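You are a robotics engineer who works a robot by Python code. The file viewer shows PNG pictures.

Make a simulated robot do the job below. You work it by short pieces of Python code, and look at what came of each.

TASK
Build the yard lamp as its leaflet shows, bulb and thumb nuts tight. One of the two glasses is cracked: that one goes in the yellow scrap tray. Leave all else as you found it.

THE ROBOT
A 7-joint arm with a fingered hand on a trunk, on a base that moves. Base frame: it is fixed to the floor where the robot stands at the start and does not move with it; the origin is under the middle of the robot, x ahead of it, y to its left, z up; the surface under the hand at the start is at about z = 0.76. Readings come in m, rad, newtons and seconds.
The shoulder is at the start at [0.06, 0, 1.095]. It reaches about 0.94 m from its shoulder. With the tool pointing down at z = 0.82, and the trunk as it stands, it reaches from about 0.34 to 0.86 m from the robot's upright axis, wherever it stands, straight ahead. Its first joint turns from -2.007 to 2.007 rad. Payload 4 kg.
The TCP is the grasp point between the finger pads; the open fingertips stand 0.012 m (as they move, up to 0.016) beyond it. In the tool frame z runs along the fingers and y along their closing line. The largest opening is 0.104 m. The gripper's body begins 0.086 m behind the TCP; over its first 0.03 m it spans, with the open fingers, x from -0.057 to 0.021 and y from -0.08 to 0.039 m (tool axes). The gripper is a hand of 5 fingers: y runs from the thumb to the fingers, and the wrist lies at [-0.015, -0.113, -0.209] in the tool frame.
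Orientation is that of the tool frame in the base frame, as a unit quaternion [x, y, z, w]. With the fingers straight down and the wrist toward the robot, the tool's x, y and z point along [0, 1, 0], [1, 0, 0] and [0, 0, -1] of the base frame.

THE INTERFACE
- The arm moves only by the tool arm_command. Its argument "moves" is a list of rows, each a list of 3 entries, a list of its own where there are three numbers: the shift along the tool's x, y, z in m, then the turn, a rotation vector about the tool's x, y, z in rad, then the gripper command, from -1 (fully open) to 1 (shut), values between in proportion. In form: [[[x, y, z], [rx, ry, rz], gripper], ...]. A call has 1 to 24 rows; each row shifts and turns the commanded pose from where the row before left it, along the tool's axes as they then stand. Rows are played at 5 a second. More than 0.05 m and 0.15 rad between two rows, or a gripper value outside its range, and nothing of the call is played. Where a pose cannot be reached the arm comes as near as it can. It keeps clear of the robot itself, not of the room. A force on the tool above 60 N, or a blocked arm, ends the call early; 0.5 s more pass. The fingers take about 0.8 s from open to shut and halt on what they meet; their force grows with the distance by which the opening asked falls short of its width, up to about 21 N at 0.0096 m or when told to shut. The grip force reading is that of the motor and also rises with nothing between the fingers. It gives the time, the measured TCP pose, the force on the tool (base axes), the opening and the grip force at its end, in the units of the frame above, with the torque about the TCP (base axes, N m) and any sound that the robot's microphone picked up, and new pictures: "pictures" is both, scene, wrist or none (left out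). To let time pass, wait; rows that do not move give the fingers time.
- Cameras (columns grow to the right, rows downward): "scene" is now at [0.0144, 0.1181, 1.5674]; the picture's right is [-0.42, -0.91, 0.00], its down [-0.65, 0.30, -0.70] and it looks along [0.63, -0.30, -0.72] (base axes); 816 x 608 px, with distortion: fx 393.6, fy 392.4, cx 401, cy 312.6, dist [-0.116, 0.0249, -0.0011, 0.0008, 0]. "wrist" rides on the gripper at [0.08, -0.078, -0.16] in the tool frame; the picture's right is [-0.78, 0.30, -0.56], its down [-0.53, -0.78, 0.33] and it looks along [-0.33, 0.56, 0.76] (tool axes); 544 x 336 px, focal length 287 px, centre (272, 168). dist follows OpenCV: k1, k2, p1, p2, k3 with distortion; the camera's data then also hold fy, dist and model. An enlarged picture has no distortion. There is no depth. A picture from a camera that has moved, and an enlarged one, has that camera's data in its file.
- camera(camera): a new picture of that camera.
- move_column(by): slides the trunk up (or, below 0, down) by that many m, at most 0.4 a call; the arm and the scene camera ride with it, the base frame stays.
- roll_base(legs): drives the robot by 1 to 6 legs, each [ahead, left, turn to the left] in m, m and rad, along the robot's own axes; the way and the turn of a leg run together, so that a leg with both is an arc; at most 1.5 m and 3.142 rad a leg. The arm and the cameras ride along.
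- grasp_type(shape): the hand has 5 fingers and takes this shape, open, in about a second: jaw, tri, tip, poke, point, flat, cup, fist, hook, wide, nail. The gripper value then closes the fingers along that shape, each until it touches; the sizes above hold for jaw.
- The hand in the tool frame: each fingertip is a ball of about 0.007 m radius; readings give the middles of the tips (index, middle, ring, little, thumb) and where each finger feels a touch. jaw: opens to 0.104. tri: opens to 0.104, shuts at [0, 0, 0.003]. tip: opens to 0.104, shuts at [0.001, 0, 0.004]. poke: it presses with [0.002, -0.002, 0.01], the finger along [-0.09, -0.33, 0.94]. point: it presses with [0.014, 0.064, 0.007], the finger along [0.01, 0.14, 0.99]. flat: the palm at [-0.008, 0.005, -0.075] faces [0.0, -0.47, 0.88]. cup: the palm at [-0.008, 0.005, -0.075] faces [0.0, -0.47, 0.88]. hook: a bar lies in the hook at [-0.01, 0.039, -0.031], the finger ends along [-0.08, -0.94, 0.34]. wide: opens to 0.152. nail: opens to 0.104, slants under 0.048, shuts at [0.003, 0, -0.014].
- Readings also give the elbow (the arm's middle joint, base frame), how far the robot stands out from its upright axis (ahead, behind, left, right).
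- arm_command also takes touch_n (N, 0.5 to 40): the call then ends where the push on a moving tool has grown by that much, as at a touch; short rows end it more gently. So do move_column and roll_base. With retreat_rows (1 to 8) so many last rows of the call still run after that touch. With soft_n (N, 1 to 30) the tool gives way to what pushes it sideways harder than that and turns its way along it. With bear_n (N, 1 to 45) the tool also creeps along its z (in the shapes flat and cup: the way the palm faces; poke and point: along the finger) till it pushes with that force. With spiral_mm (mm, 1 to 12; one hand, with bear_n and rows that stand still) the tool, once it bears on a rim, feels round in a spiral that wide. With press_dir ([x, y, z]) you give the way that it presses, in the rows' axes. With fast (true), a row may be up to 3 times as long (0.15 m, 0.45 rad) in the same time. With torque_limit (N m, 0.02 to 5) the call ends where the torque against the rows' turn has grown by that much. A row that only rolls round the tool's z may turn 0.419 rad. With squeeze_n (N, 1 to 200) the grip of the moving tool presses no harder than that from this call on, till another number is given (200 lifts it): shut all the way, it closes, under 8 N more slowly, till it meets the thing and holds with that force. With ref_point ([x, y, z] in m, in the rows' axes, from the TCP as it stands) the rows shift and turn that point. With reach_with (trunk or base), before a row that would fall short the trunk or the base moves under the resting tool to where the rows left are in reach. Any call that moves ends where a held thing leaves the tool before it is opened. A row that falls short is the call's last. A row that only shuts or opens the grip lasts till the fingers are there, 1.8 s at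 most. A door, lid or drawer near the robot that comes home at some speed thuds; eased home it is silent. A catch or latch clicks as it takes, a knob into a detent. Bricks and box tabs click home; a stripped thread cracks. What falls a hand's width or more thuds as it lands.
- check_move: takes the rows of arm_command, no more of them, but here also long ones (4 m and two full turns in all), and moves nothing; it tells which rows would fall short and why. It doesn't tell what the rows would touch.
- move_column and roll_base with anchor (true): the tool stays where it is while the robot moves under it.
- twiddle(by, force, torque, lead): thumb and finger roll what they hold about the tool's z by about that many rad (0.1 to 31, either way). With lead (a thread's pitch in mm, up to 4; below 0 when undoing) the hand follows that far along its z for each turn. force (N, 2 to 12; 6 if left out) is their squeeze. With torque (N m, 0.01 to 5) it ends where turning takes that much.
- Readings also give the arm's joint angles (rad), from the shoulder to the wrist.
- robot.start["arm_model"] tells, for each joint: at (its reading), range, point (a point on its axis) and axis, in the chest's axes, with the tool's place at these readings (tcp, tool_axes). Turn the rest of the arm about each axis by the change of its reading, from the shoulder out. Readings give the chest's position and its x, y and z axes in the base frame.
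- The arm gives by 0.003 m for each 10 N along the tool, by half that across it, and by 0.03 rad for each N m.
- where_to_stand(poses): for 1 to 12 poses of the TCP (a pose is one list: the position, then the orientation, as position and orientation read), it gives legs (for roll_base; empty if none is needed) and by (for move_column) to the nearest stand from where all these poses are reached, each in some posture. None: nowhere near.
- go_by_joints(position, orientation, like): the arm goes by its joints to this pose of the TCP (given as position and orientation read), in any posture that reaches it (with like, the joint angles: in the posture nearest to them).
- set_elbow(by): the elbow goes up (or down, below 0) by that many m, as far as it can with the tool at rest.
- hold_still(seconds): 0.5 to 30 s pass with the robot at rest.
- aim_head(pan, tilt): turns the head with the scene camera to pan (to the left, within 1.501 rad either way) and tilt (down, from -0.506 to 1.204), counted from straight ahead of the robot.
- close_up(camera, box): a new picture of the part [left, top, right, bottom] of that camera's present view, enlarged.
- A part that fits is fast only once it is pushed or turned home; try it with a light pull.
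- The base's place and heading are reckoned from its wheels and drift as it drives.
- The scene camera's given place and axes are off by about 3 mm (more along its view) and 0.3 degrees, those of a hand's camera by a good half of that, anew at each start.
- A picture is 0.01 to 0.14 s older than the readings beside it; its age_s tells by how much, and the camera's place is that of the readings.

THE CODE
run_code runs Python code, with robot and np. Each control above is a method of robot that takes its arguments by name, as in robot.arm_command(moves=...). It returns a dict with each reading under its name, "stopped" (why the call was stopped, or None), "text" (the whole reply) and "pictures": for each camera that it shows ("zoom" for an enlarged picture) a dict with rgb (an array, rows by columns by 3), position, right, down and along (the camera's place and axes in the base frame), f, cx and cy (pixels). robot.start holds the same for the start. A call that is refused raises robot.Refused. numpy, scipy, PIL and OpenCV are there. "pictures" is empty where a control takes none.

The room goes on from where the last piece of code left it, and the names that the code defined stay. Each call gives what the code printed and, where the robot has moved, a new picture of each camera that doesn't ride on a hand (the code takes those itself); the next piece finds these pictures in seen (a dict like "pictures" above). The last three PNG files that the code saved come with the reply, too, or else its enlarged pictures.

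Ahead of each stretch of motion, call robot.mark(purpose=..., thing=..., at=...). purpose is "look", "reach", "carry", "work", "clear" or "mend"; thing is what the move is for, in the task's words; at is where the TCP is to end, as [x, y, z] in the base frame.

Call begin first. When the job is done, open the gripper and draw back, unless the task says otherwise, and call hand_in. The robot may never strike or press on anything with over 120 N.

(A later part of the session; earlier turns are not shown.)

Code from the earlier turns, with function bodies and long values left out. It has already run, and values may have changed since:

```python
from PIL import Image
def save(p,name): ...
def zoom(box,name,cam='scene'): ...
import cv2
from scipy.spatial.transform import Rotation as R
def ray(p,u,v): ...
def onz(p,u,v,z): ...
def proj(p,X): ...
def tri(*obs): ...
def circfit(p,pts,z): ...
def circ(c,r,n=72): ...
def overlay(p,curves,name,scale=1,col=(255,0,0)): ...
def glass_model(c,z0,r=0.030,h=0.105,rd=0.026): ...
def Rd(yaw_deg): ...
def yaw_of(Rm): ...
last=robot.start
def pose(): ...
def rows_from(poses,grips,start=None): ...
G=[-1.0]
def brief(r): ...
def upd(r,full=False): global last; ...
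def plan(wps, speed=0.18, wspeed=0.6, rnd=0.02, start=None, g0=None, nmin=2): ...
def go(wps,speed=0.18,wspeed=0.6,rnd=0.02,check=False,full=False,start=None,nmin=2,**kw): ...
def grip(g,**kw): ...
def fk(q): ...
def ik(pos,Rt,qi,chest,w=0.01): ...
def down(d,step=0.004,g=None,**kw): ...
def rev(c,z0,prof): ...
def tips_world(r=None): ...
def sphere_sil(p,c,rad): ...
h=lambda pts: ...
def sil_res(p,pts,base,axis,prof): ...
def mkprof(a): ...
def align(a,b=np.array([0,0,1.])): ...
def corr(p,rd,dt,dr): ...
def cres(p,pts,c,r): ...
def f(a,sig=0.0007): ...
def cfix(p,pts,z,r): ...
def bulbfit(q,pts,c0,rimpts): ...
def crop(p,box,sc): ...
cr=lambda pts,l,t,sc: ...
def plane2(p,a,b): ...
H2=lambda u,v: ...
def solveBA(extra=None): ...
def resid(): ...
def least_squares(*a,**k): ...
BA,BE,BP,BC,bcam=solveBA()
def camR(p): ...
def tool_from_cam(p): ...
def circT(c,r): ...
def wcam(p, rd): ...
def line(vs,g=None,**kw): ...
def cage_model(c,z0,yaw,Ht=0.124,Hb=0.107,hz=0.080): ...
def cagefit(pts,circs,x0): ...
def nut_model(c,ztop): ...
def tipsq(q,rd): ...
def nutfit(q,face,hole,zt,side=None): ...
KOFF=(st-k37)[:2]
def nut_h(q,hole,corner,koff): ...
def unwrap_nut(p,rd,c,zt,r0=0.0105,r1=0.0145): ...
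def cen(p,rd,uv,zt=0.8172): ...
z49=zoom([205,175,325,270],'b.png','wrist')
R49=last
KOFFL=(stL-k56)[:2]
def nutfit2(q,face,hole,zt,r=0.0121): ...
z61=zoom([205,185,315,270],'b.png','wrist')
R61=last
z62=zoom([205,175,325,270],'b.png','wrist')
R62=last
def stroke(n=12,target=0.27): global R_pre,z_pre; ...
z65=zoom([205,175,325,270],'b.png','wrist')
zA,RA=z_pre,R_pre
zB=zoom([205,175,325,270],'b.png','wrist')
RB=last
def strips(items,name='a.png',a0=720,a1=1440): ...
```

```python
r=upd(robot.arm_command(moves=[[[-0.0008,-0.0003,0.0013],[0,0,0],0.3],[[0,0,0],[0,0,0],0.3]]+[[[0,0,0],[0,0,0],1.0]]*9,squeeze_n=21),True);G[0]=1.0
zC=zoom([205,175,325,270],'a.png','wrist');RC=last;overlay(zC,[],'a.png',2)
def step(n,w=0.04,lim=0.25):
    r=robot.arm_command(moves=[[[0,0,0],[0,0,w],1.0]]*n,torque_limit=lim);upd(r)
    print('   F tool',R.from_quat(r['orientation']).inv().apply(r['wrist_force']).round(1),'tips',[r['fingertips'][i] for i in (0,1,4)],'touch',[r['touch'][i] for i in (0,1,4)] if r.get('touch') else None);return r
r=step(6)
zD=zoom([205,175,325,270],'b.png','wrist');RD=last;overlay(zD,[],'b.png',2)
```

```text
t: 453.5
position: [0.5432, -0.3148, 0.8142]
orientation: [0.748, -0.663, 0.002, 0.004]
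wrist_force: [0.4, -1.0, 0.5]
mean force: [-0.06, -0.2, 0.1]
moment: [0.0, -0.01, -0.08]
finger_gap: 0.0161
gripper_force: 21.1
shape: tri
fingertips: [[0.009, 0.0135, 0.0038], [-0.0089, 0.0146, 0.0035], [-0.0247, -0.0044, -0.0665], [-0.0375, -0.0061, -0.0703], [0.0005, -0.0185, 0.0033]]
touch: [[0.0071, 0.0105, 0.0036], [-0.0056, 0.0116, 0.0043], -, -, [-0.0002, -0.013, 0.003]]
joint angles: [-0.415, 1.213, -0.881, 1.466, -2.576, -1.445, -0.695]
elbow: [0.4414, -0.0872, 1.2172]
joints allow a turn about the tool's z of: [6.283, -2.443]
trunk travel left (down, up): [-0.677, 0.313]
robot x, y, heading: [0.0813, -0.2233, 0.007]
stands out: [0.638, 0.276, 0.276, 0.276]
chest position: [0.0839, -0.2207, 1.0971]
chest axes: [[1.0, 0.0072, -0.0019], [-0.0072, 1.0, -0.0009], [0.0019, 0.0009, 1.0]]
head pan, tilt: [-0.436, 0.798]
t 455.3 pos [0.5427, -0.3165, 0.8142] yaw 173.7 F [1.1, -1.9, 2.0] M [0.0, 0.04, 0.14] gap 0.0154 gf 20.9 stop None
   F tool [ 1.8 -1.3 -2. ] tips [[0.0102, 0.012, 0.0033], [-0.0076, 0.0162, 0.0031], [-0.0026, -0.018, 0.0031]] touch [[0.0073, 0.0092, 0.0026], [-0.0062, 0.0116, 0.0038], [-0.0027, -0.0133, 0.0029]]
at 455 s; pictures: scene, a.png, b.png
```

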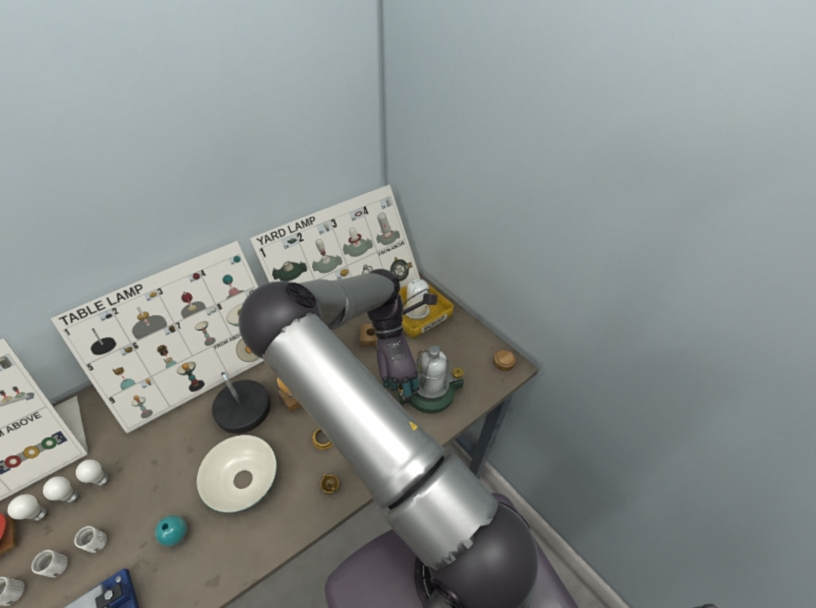

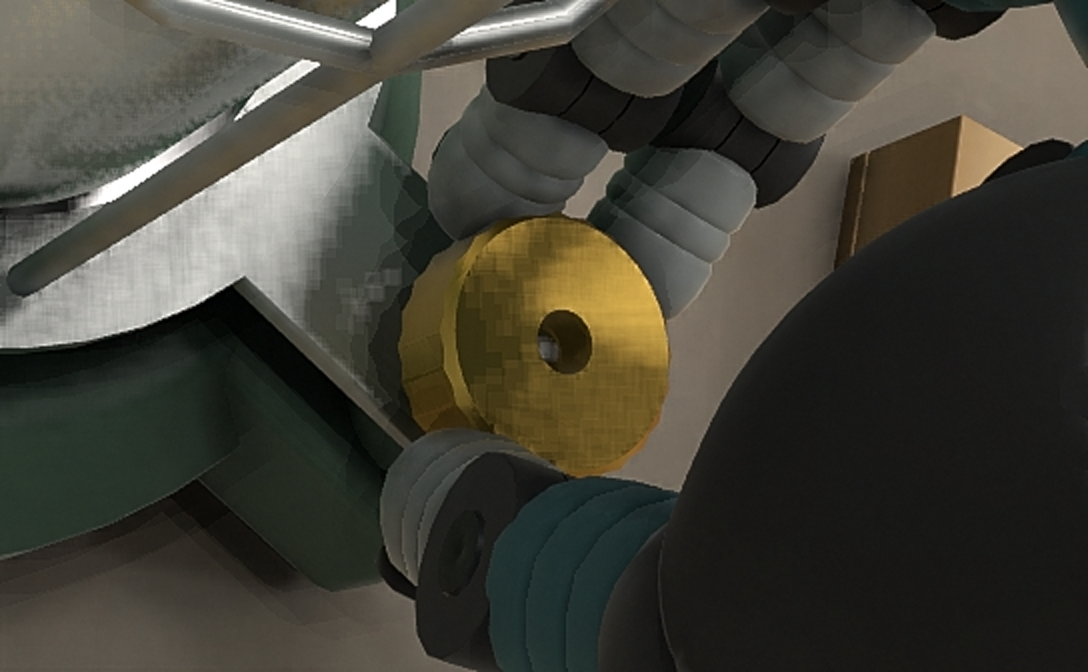

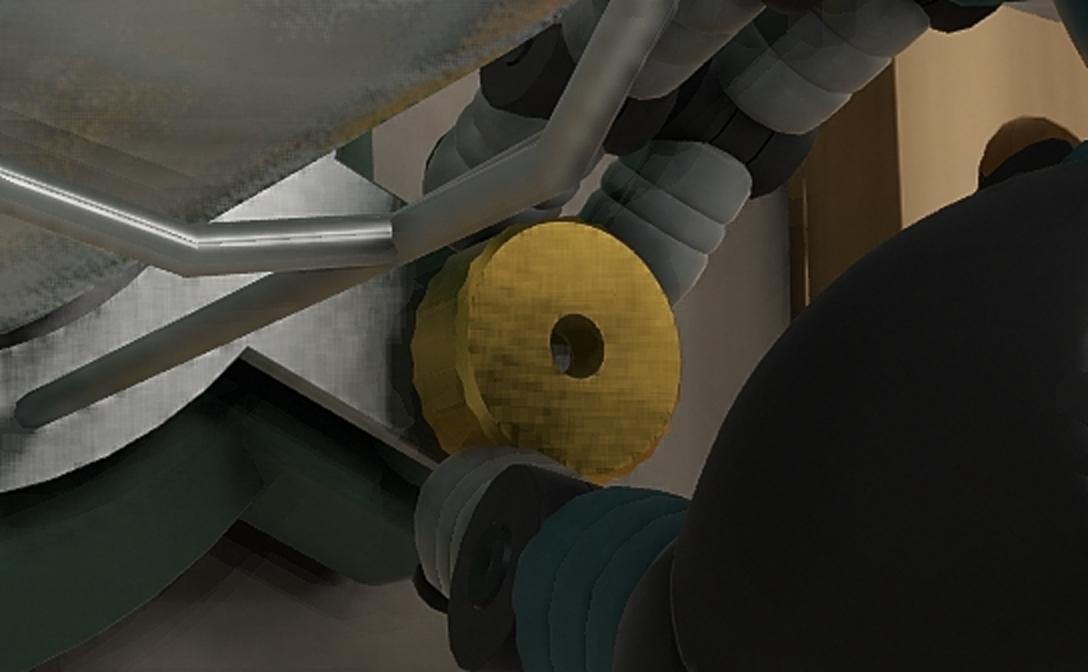

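```python
r=robot.arm_command(moves=[[[-0.00012,0,0],[0,0,0.04],1.0]]*5,torque_limit=0.14);upd(r)
print('   F tool',R.from_quat(r['orientation']).inv().apply(r['wrist_force']).round(1),'tips',[r['fingertips'][i] for i in (0,1,4)],'touch',r['touch'])
zE=zoom([205,175,325,270],'b.png','wrist');RE=last;overlay(zE,[],'b.png',2)
```

```text
t 457.3 pos [0.5426, -0.3162, 0.8144] yaw 162.6 F [0.1, -3.2, -0.4] M [0.0, 0.01, 0.3] gap 0.0161 gf 20.9 stop None
   F tool [ 3.  -1.1  0.4] tips [[0.0087, 0.0127, 0.004], [-0.0076, 0.0162, 0.0031], [0.0011, -0.0174, 0.0031]] touch [[0.0058, 0.0099, 0.0039], [-0.0055, 0.0119, 0.004], None, None, [0.0013, -0.0126, 0.0028]]
at 457 s; pictures: scene, b.png
```

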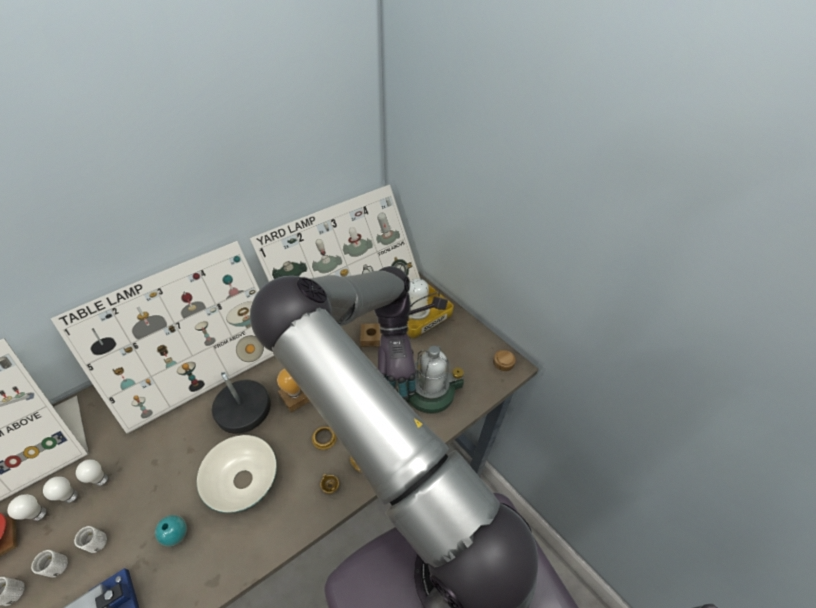

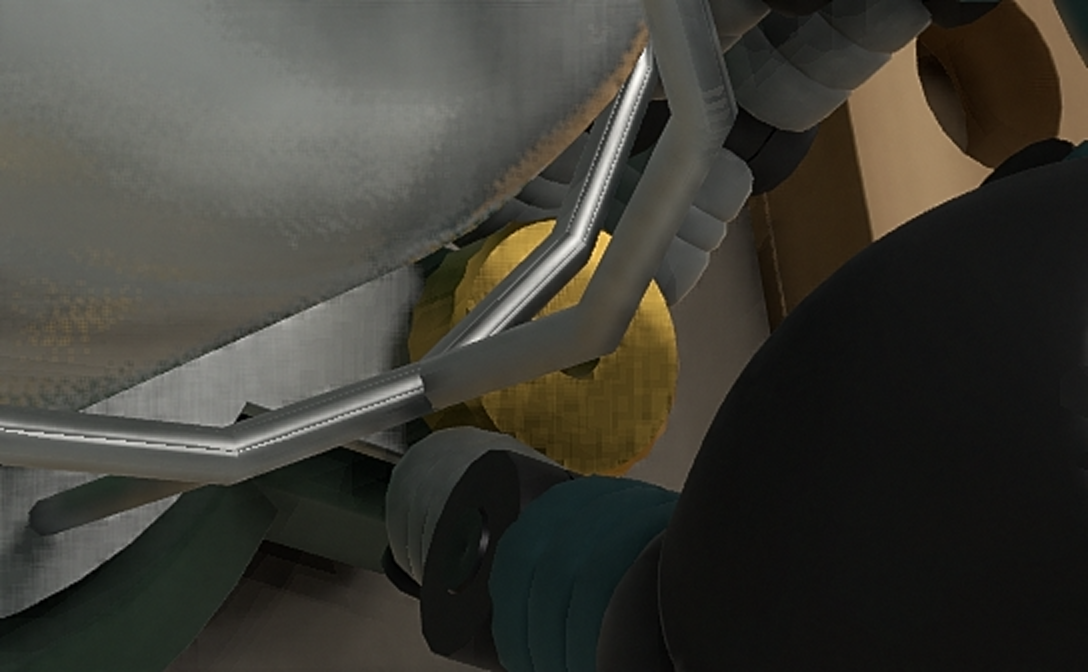

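```python
robot.mark(purpose='clear',thing='second thumb nut',at=[0.50,-0.20,0.98])
r=grip(0.1)
p,Rm=pose()
r=go([([p[0],p[1]+0.004,0.87],Rd(164),0.0),([0.535,-0.28,0.95],Rd(164),-0.6),([0.49,-0.17,0.985],Rd(160),-1.0)],speed=0.14,rnd=0.015,full=True)
zoom([385,335,480,420],'a.png')
zoom([355,265,530,385],'b.png')
Wf=robot.camera(camera='wrist')['pictures']['wrist'];overlay(Wf,[],'c.png',2)
```

```text
t: 458.9
position: [0.5434, -0.3152, 0.8154]
orientation: [-0.588, 0.809, -0.001, 0.0]
wrist_force: [0.0, -0.2, -0.7]
mean force: [-0.24, -1.17, -0.28]
moment: [-0.04, -0.01, 0.04]
finger_gap: 0.0479
gripper_force: 0.0
shape: tri
fingertips: [[0.0089, 0.0308, 0.004], [-0.0092, 0.0305, 0.0046], [-0.0251, -0.0065, -0.0553], [-0.0371, -0.0092, -0.062], [-0.0004, -0.0323, 0.0026]]
joint angles: [-0.307, 1.222, -0.88, 1.428, -2.398, -1.573, -0.422]
elbow: [0.4561, -0.1171, 1.2156]
joints allow a turn about the tool's z of: [6.283, -2.793]
trunk travel left (down, up): [-0.677, 0.313]
robot x, y, heading: [0.0813, -0.2233, 0.007]
stands out: [0.64, 0.276, 0.276, 0.276]
chest position: [0.0826, -0.2217, 1.0965]
chest axes: [[1.0, 0.0071, -0.0019], [-0.0071, 1.0, -0.0007], [0.0019, 0.0007, 1.0]]
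head pan, tilt: [-0.436, 0.798]
t: 461.8
position: [0.49, -0.1686, 0.9844]
orientation: [-0.575, 0.818, 0.0, -0.002]
wrist_force: [-0.1, -1.1, -0.5]
moment: [0.02, 0.03, -0.01]
finger_gap: 0.103
gripper_force: 0.0
shape: tri
fingertips: [[0.0078, 0.0549, 0.0043], [-0.0078, 0.0587, 0.0047], [-0.0248, -0.007, -0.0549], [-0.0371, -0.0092, -0.062], [0.0005, -0.0588, 0.0025]]
joint angles: [-0.771, 0.801, -1.058, 1.67, -2.47, -1.778, -0.133]
elbow: [0.3201, -0.0449, 1.3416]
joints allow a turn about the tool's z of: [3.316, -3.316]
trunk travel left (down, up): [-0.677, 0.313]
robot x, y, heading: [0.0812, -0.2233, 0.007]
stands out: [0.587, 0.276, 0.276, 0.276]
chest position: [0.0834, -0.2209, 1.0965]
chest axes: [[1.0, 0.0071, -0.0014], [-0.0071, 1.0, -0.0012], [0.0014, 0.0012, 1.0]]
head pan, tilt: [-0.436, 0.798]
at 462 s; pictures: scene, a.png, b.png, c.png
```

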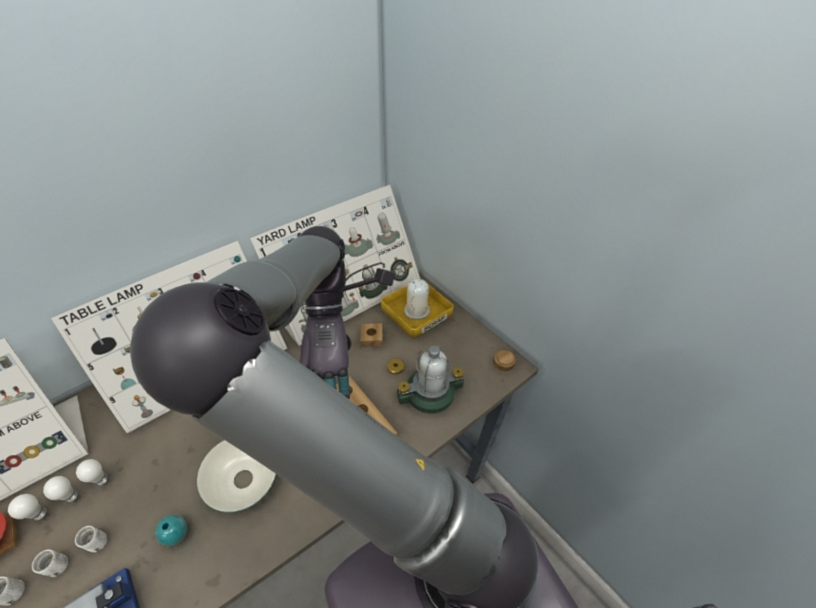

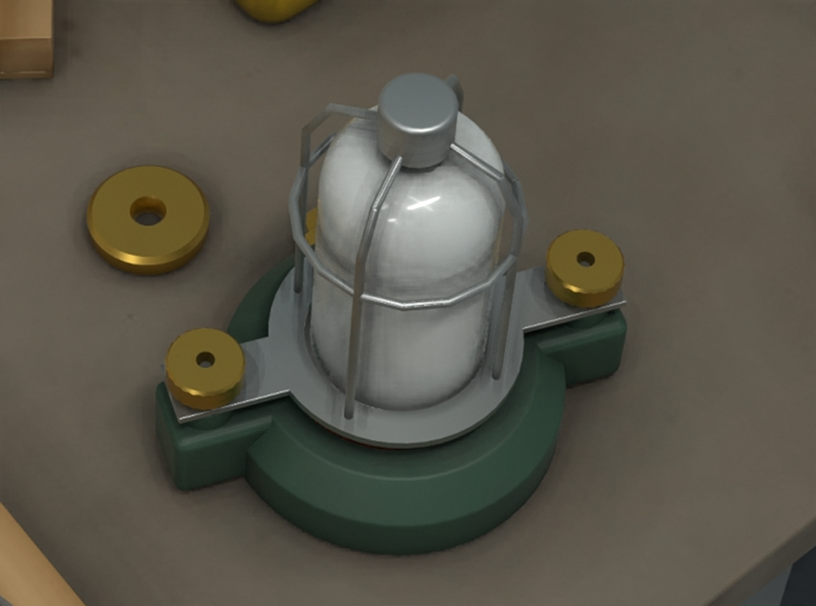

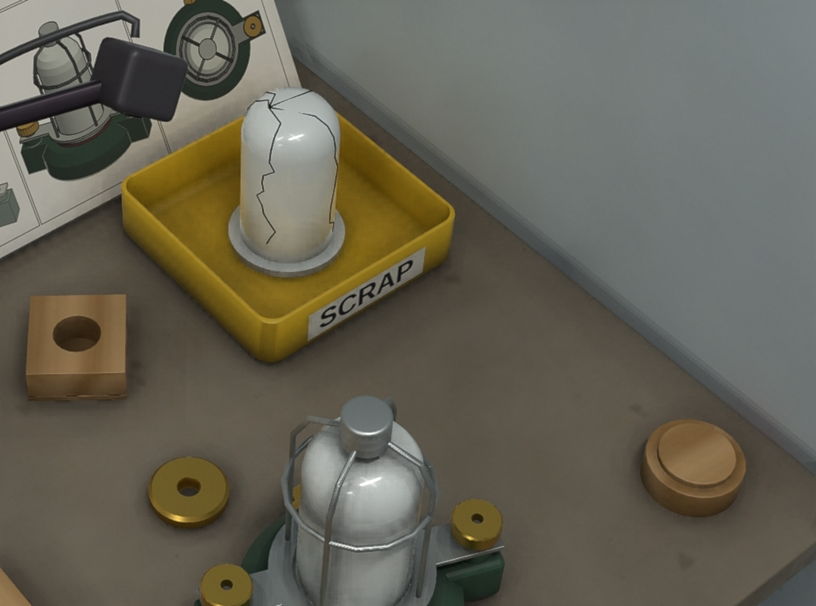

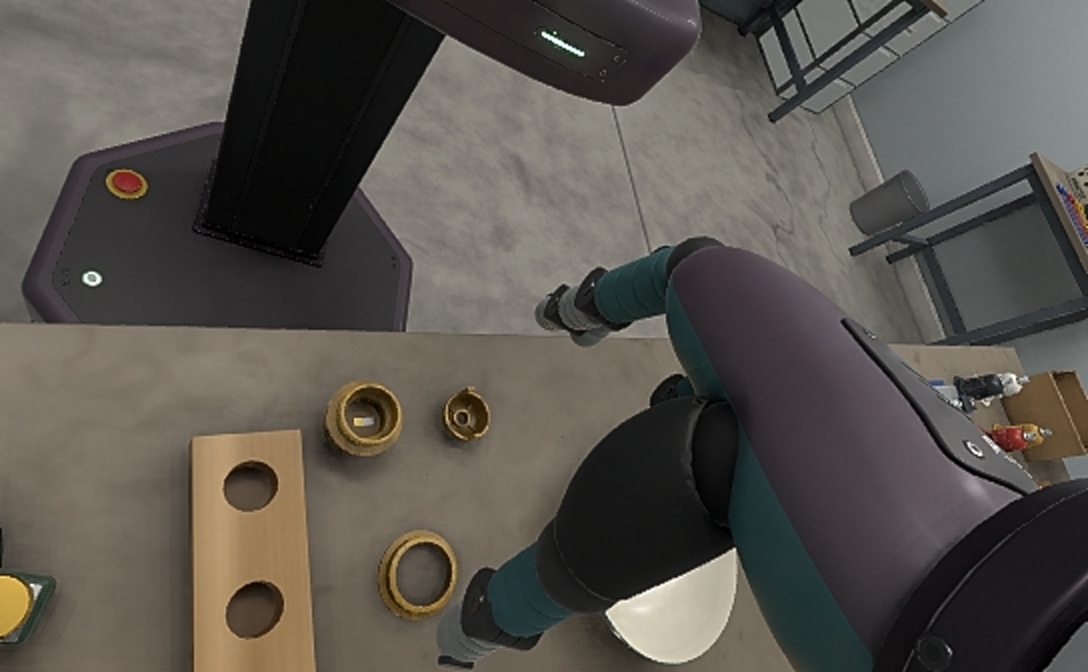

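```python
zf_=zoom([385,335,480,420],'a.png');qs=bcam('s17',zf_)
a_,b_=onz(qs,205,360,0.8165),onz(qs,586,260,0.8165);print(a_,b_,np.linalg.norm(a_-b_),'centre moved',np.linalg.norm((a_+b_)[:2]/2-BC['rim0'][:2]),'turned',np.degrees(np.arctan2(*(a_-b_)[[1,0]])-np.arctan2(*(BP['oL']-BP['oR'])[[1,0]])))
cc=(a_+b_)/2;yw=np.degrees(np.arctan2(*(a_-b_)[[1,0]]))
overlay(qs,cage_model(cc,0.80,yw,0.123,0.107,0.068)+[circ(a_,0.012),circ(b_,0.012)],'a.png')
```

```text
[ 0.5437 -0.3131  0.8165] [ 0.5268 -0.4439  0.8165] 0.13189441671038568 centre moved 0.01664348504605352 turned -18.15795095198009
at 462 s; pictures: a.png
```

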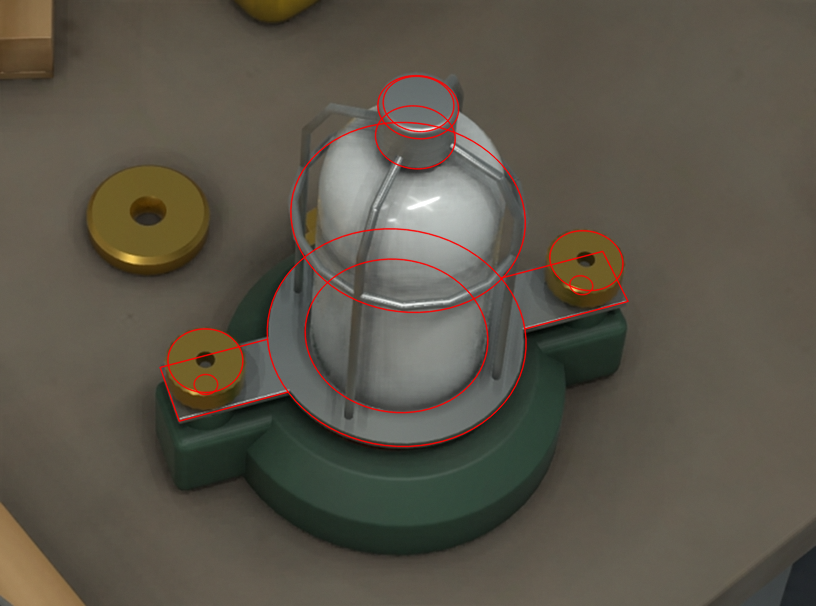

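Request:
hand_in()

```text
Handed in.
```

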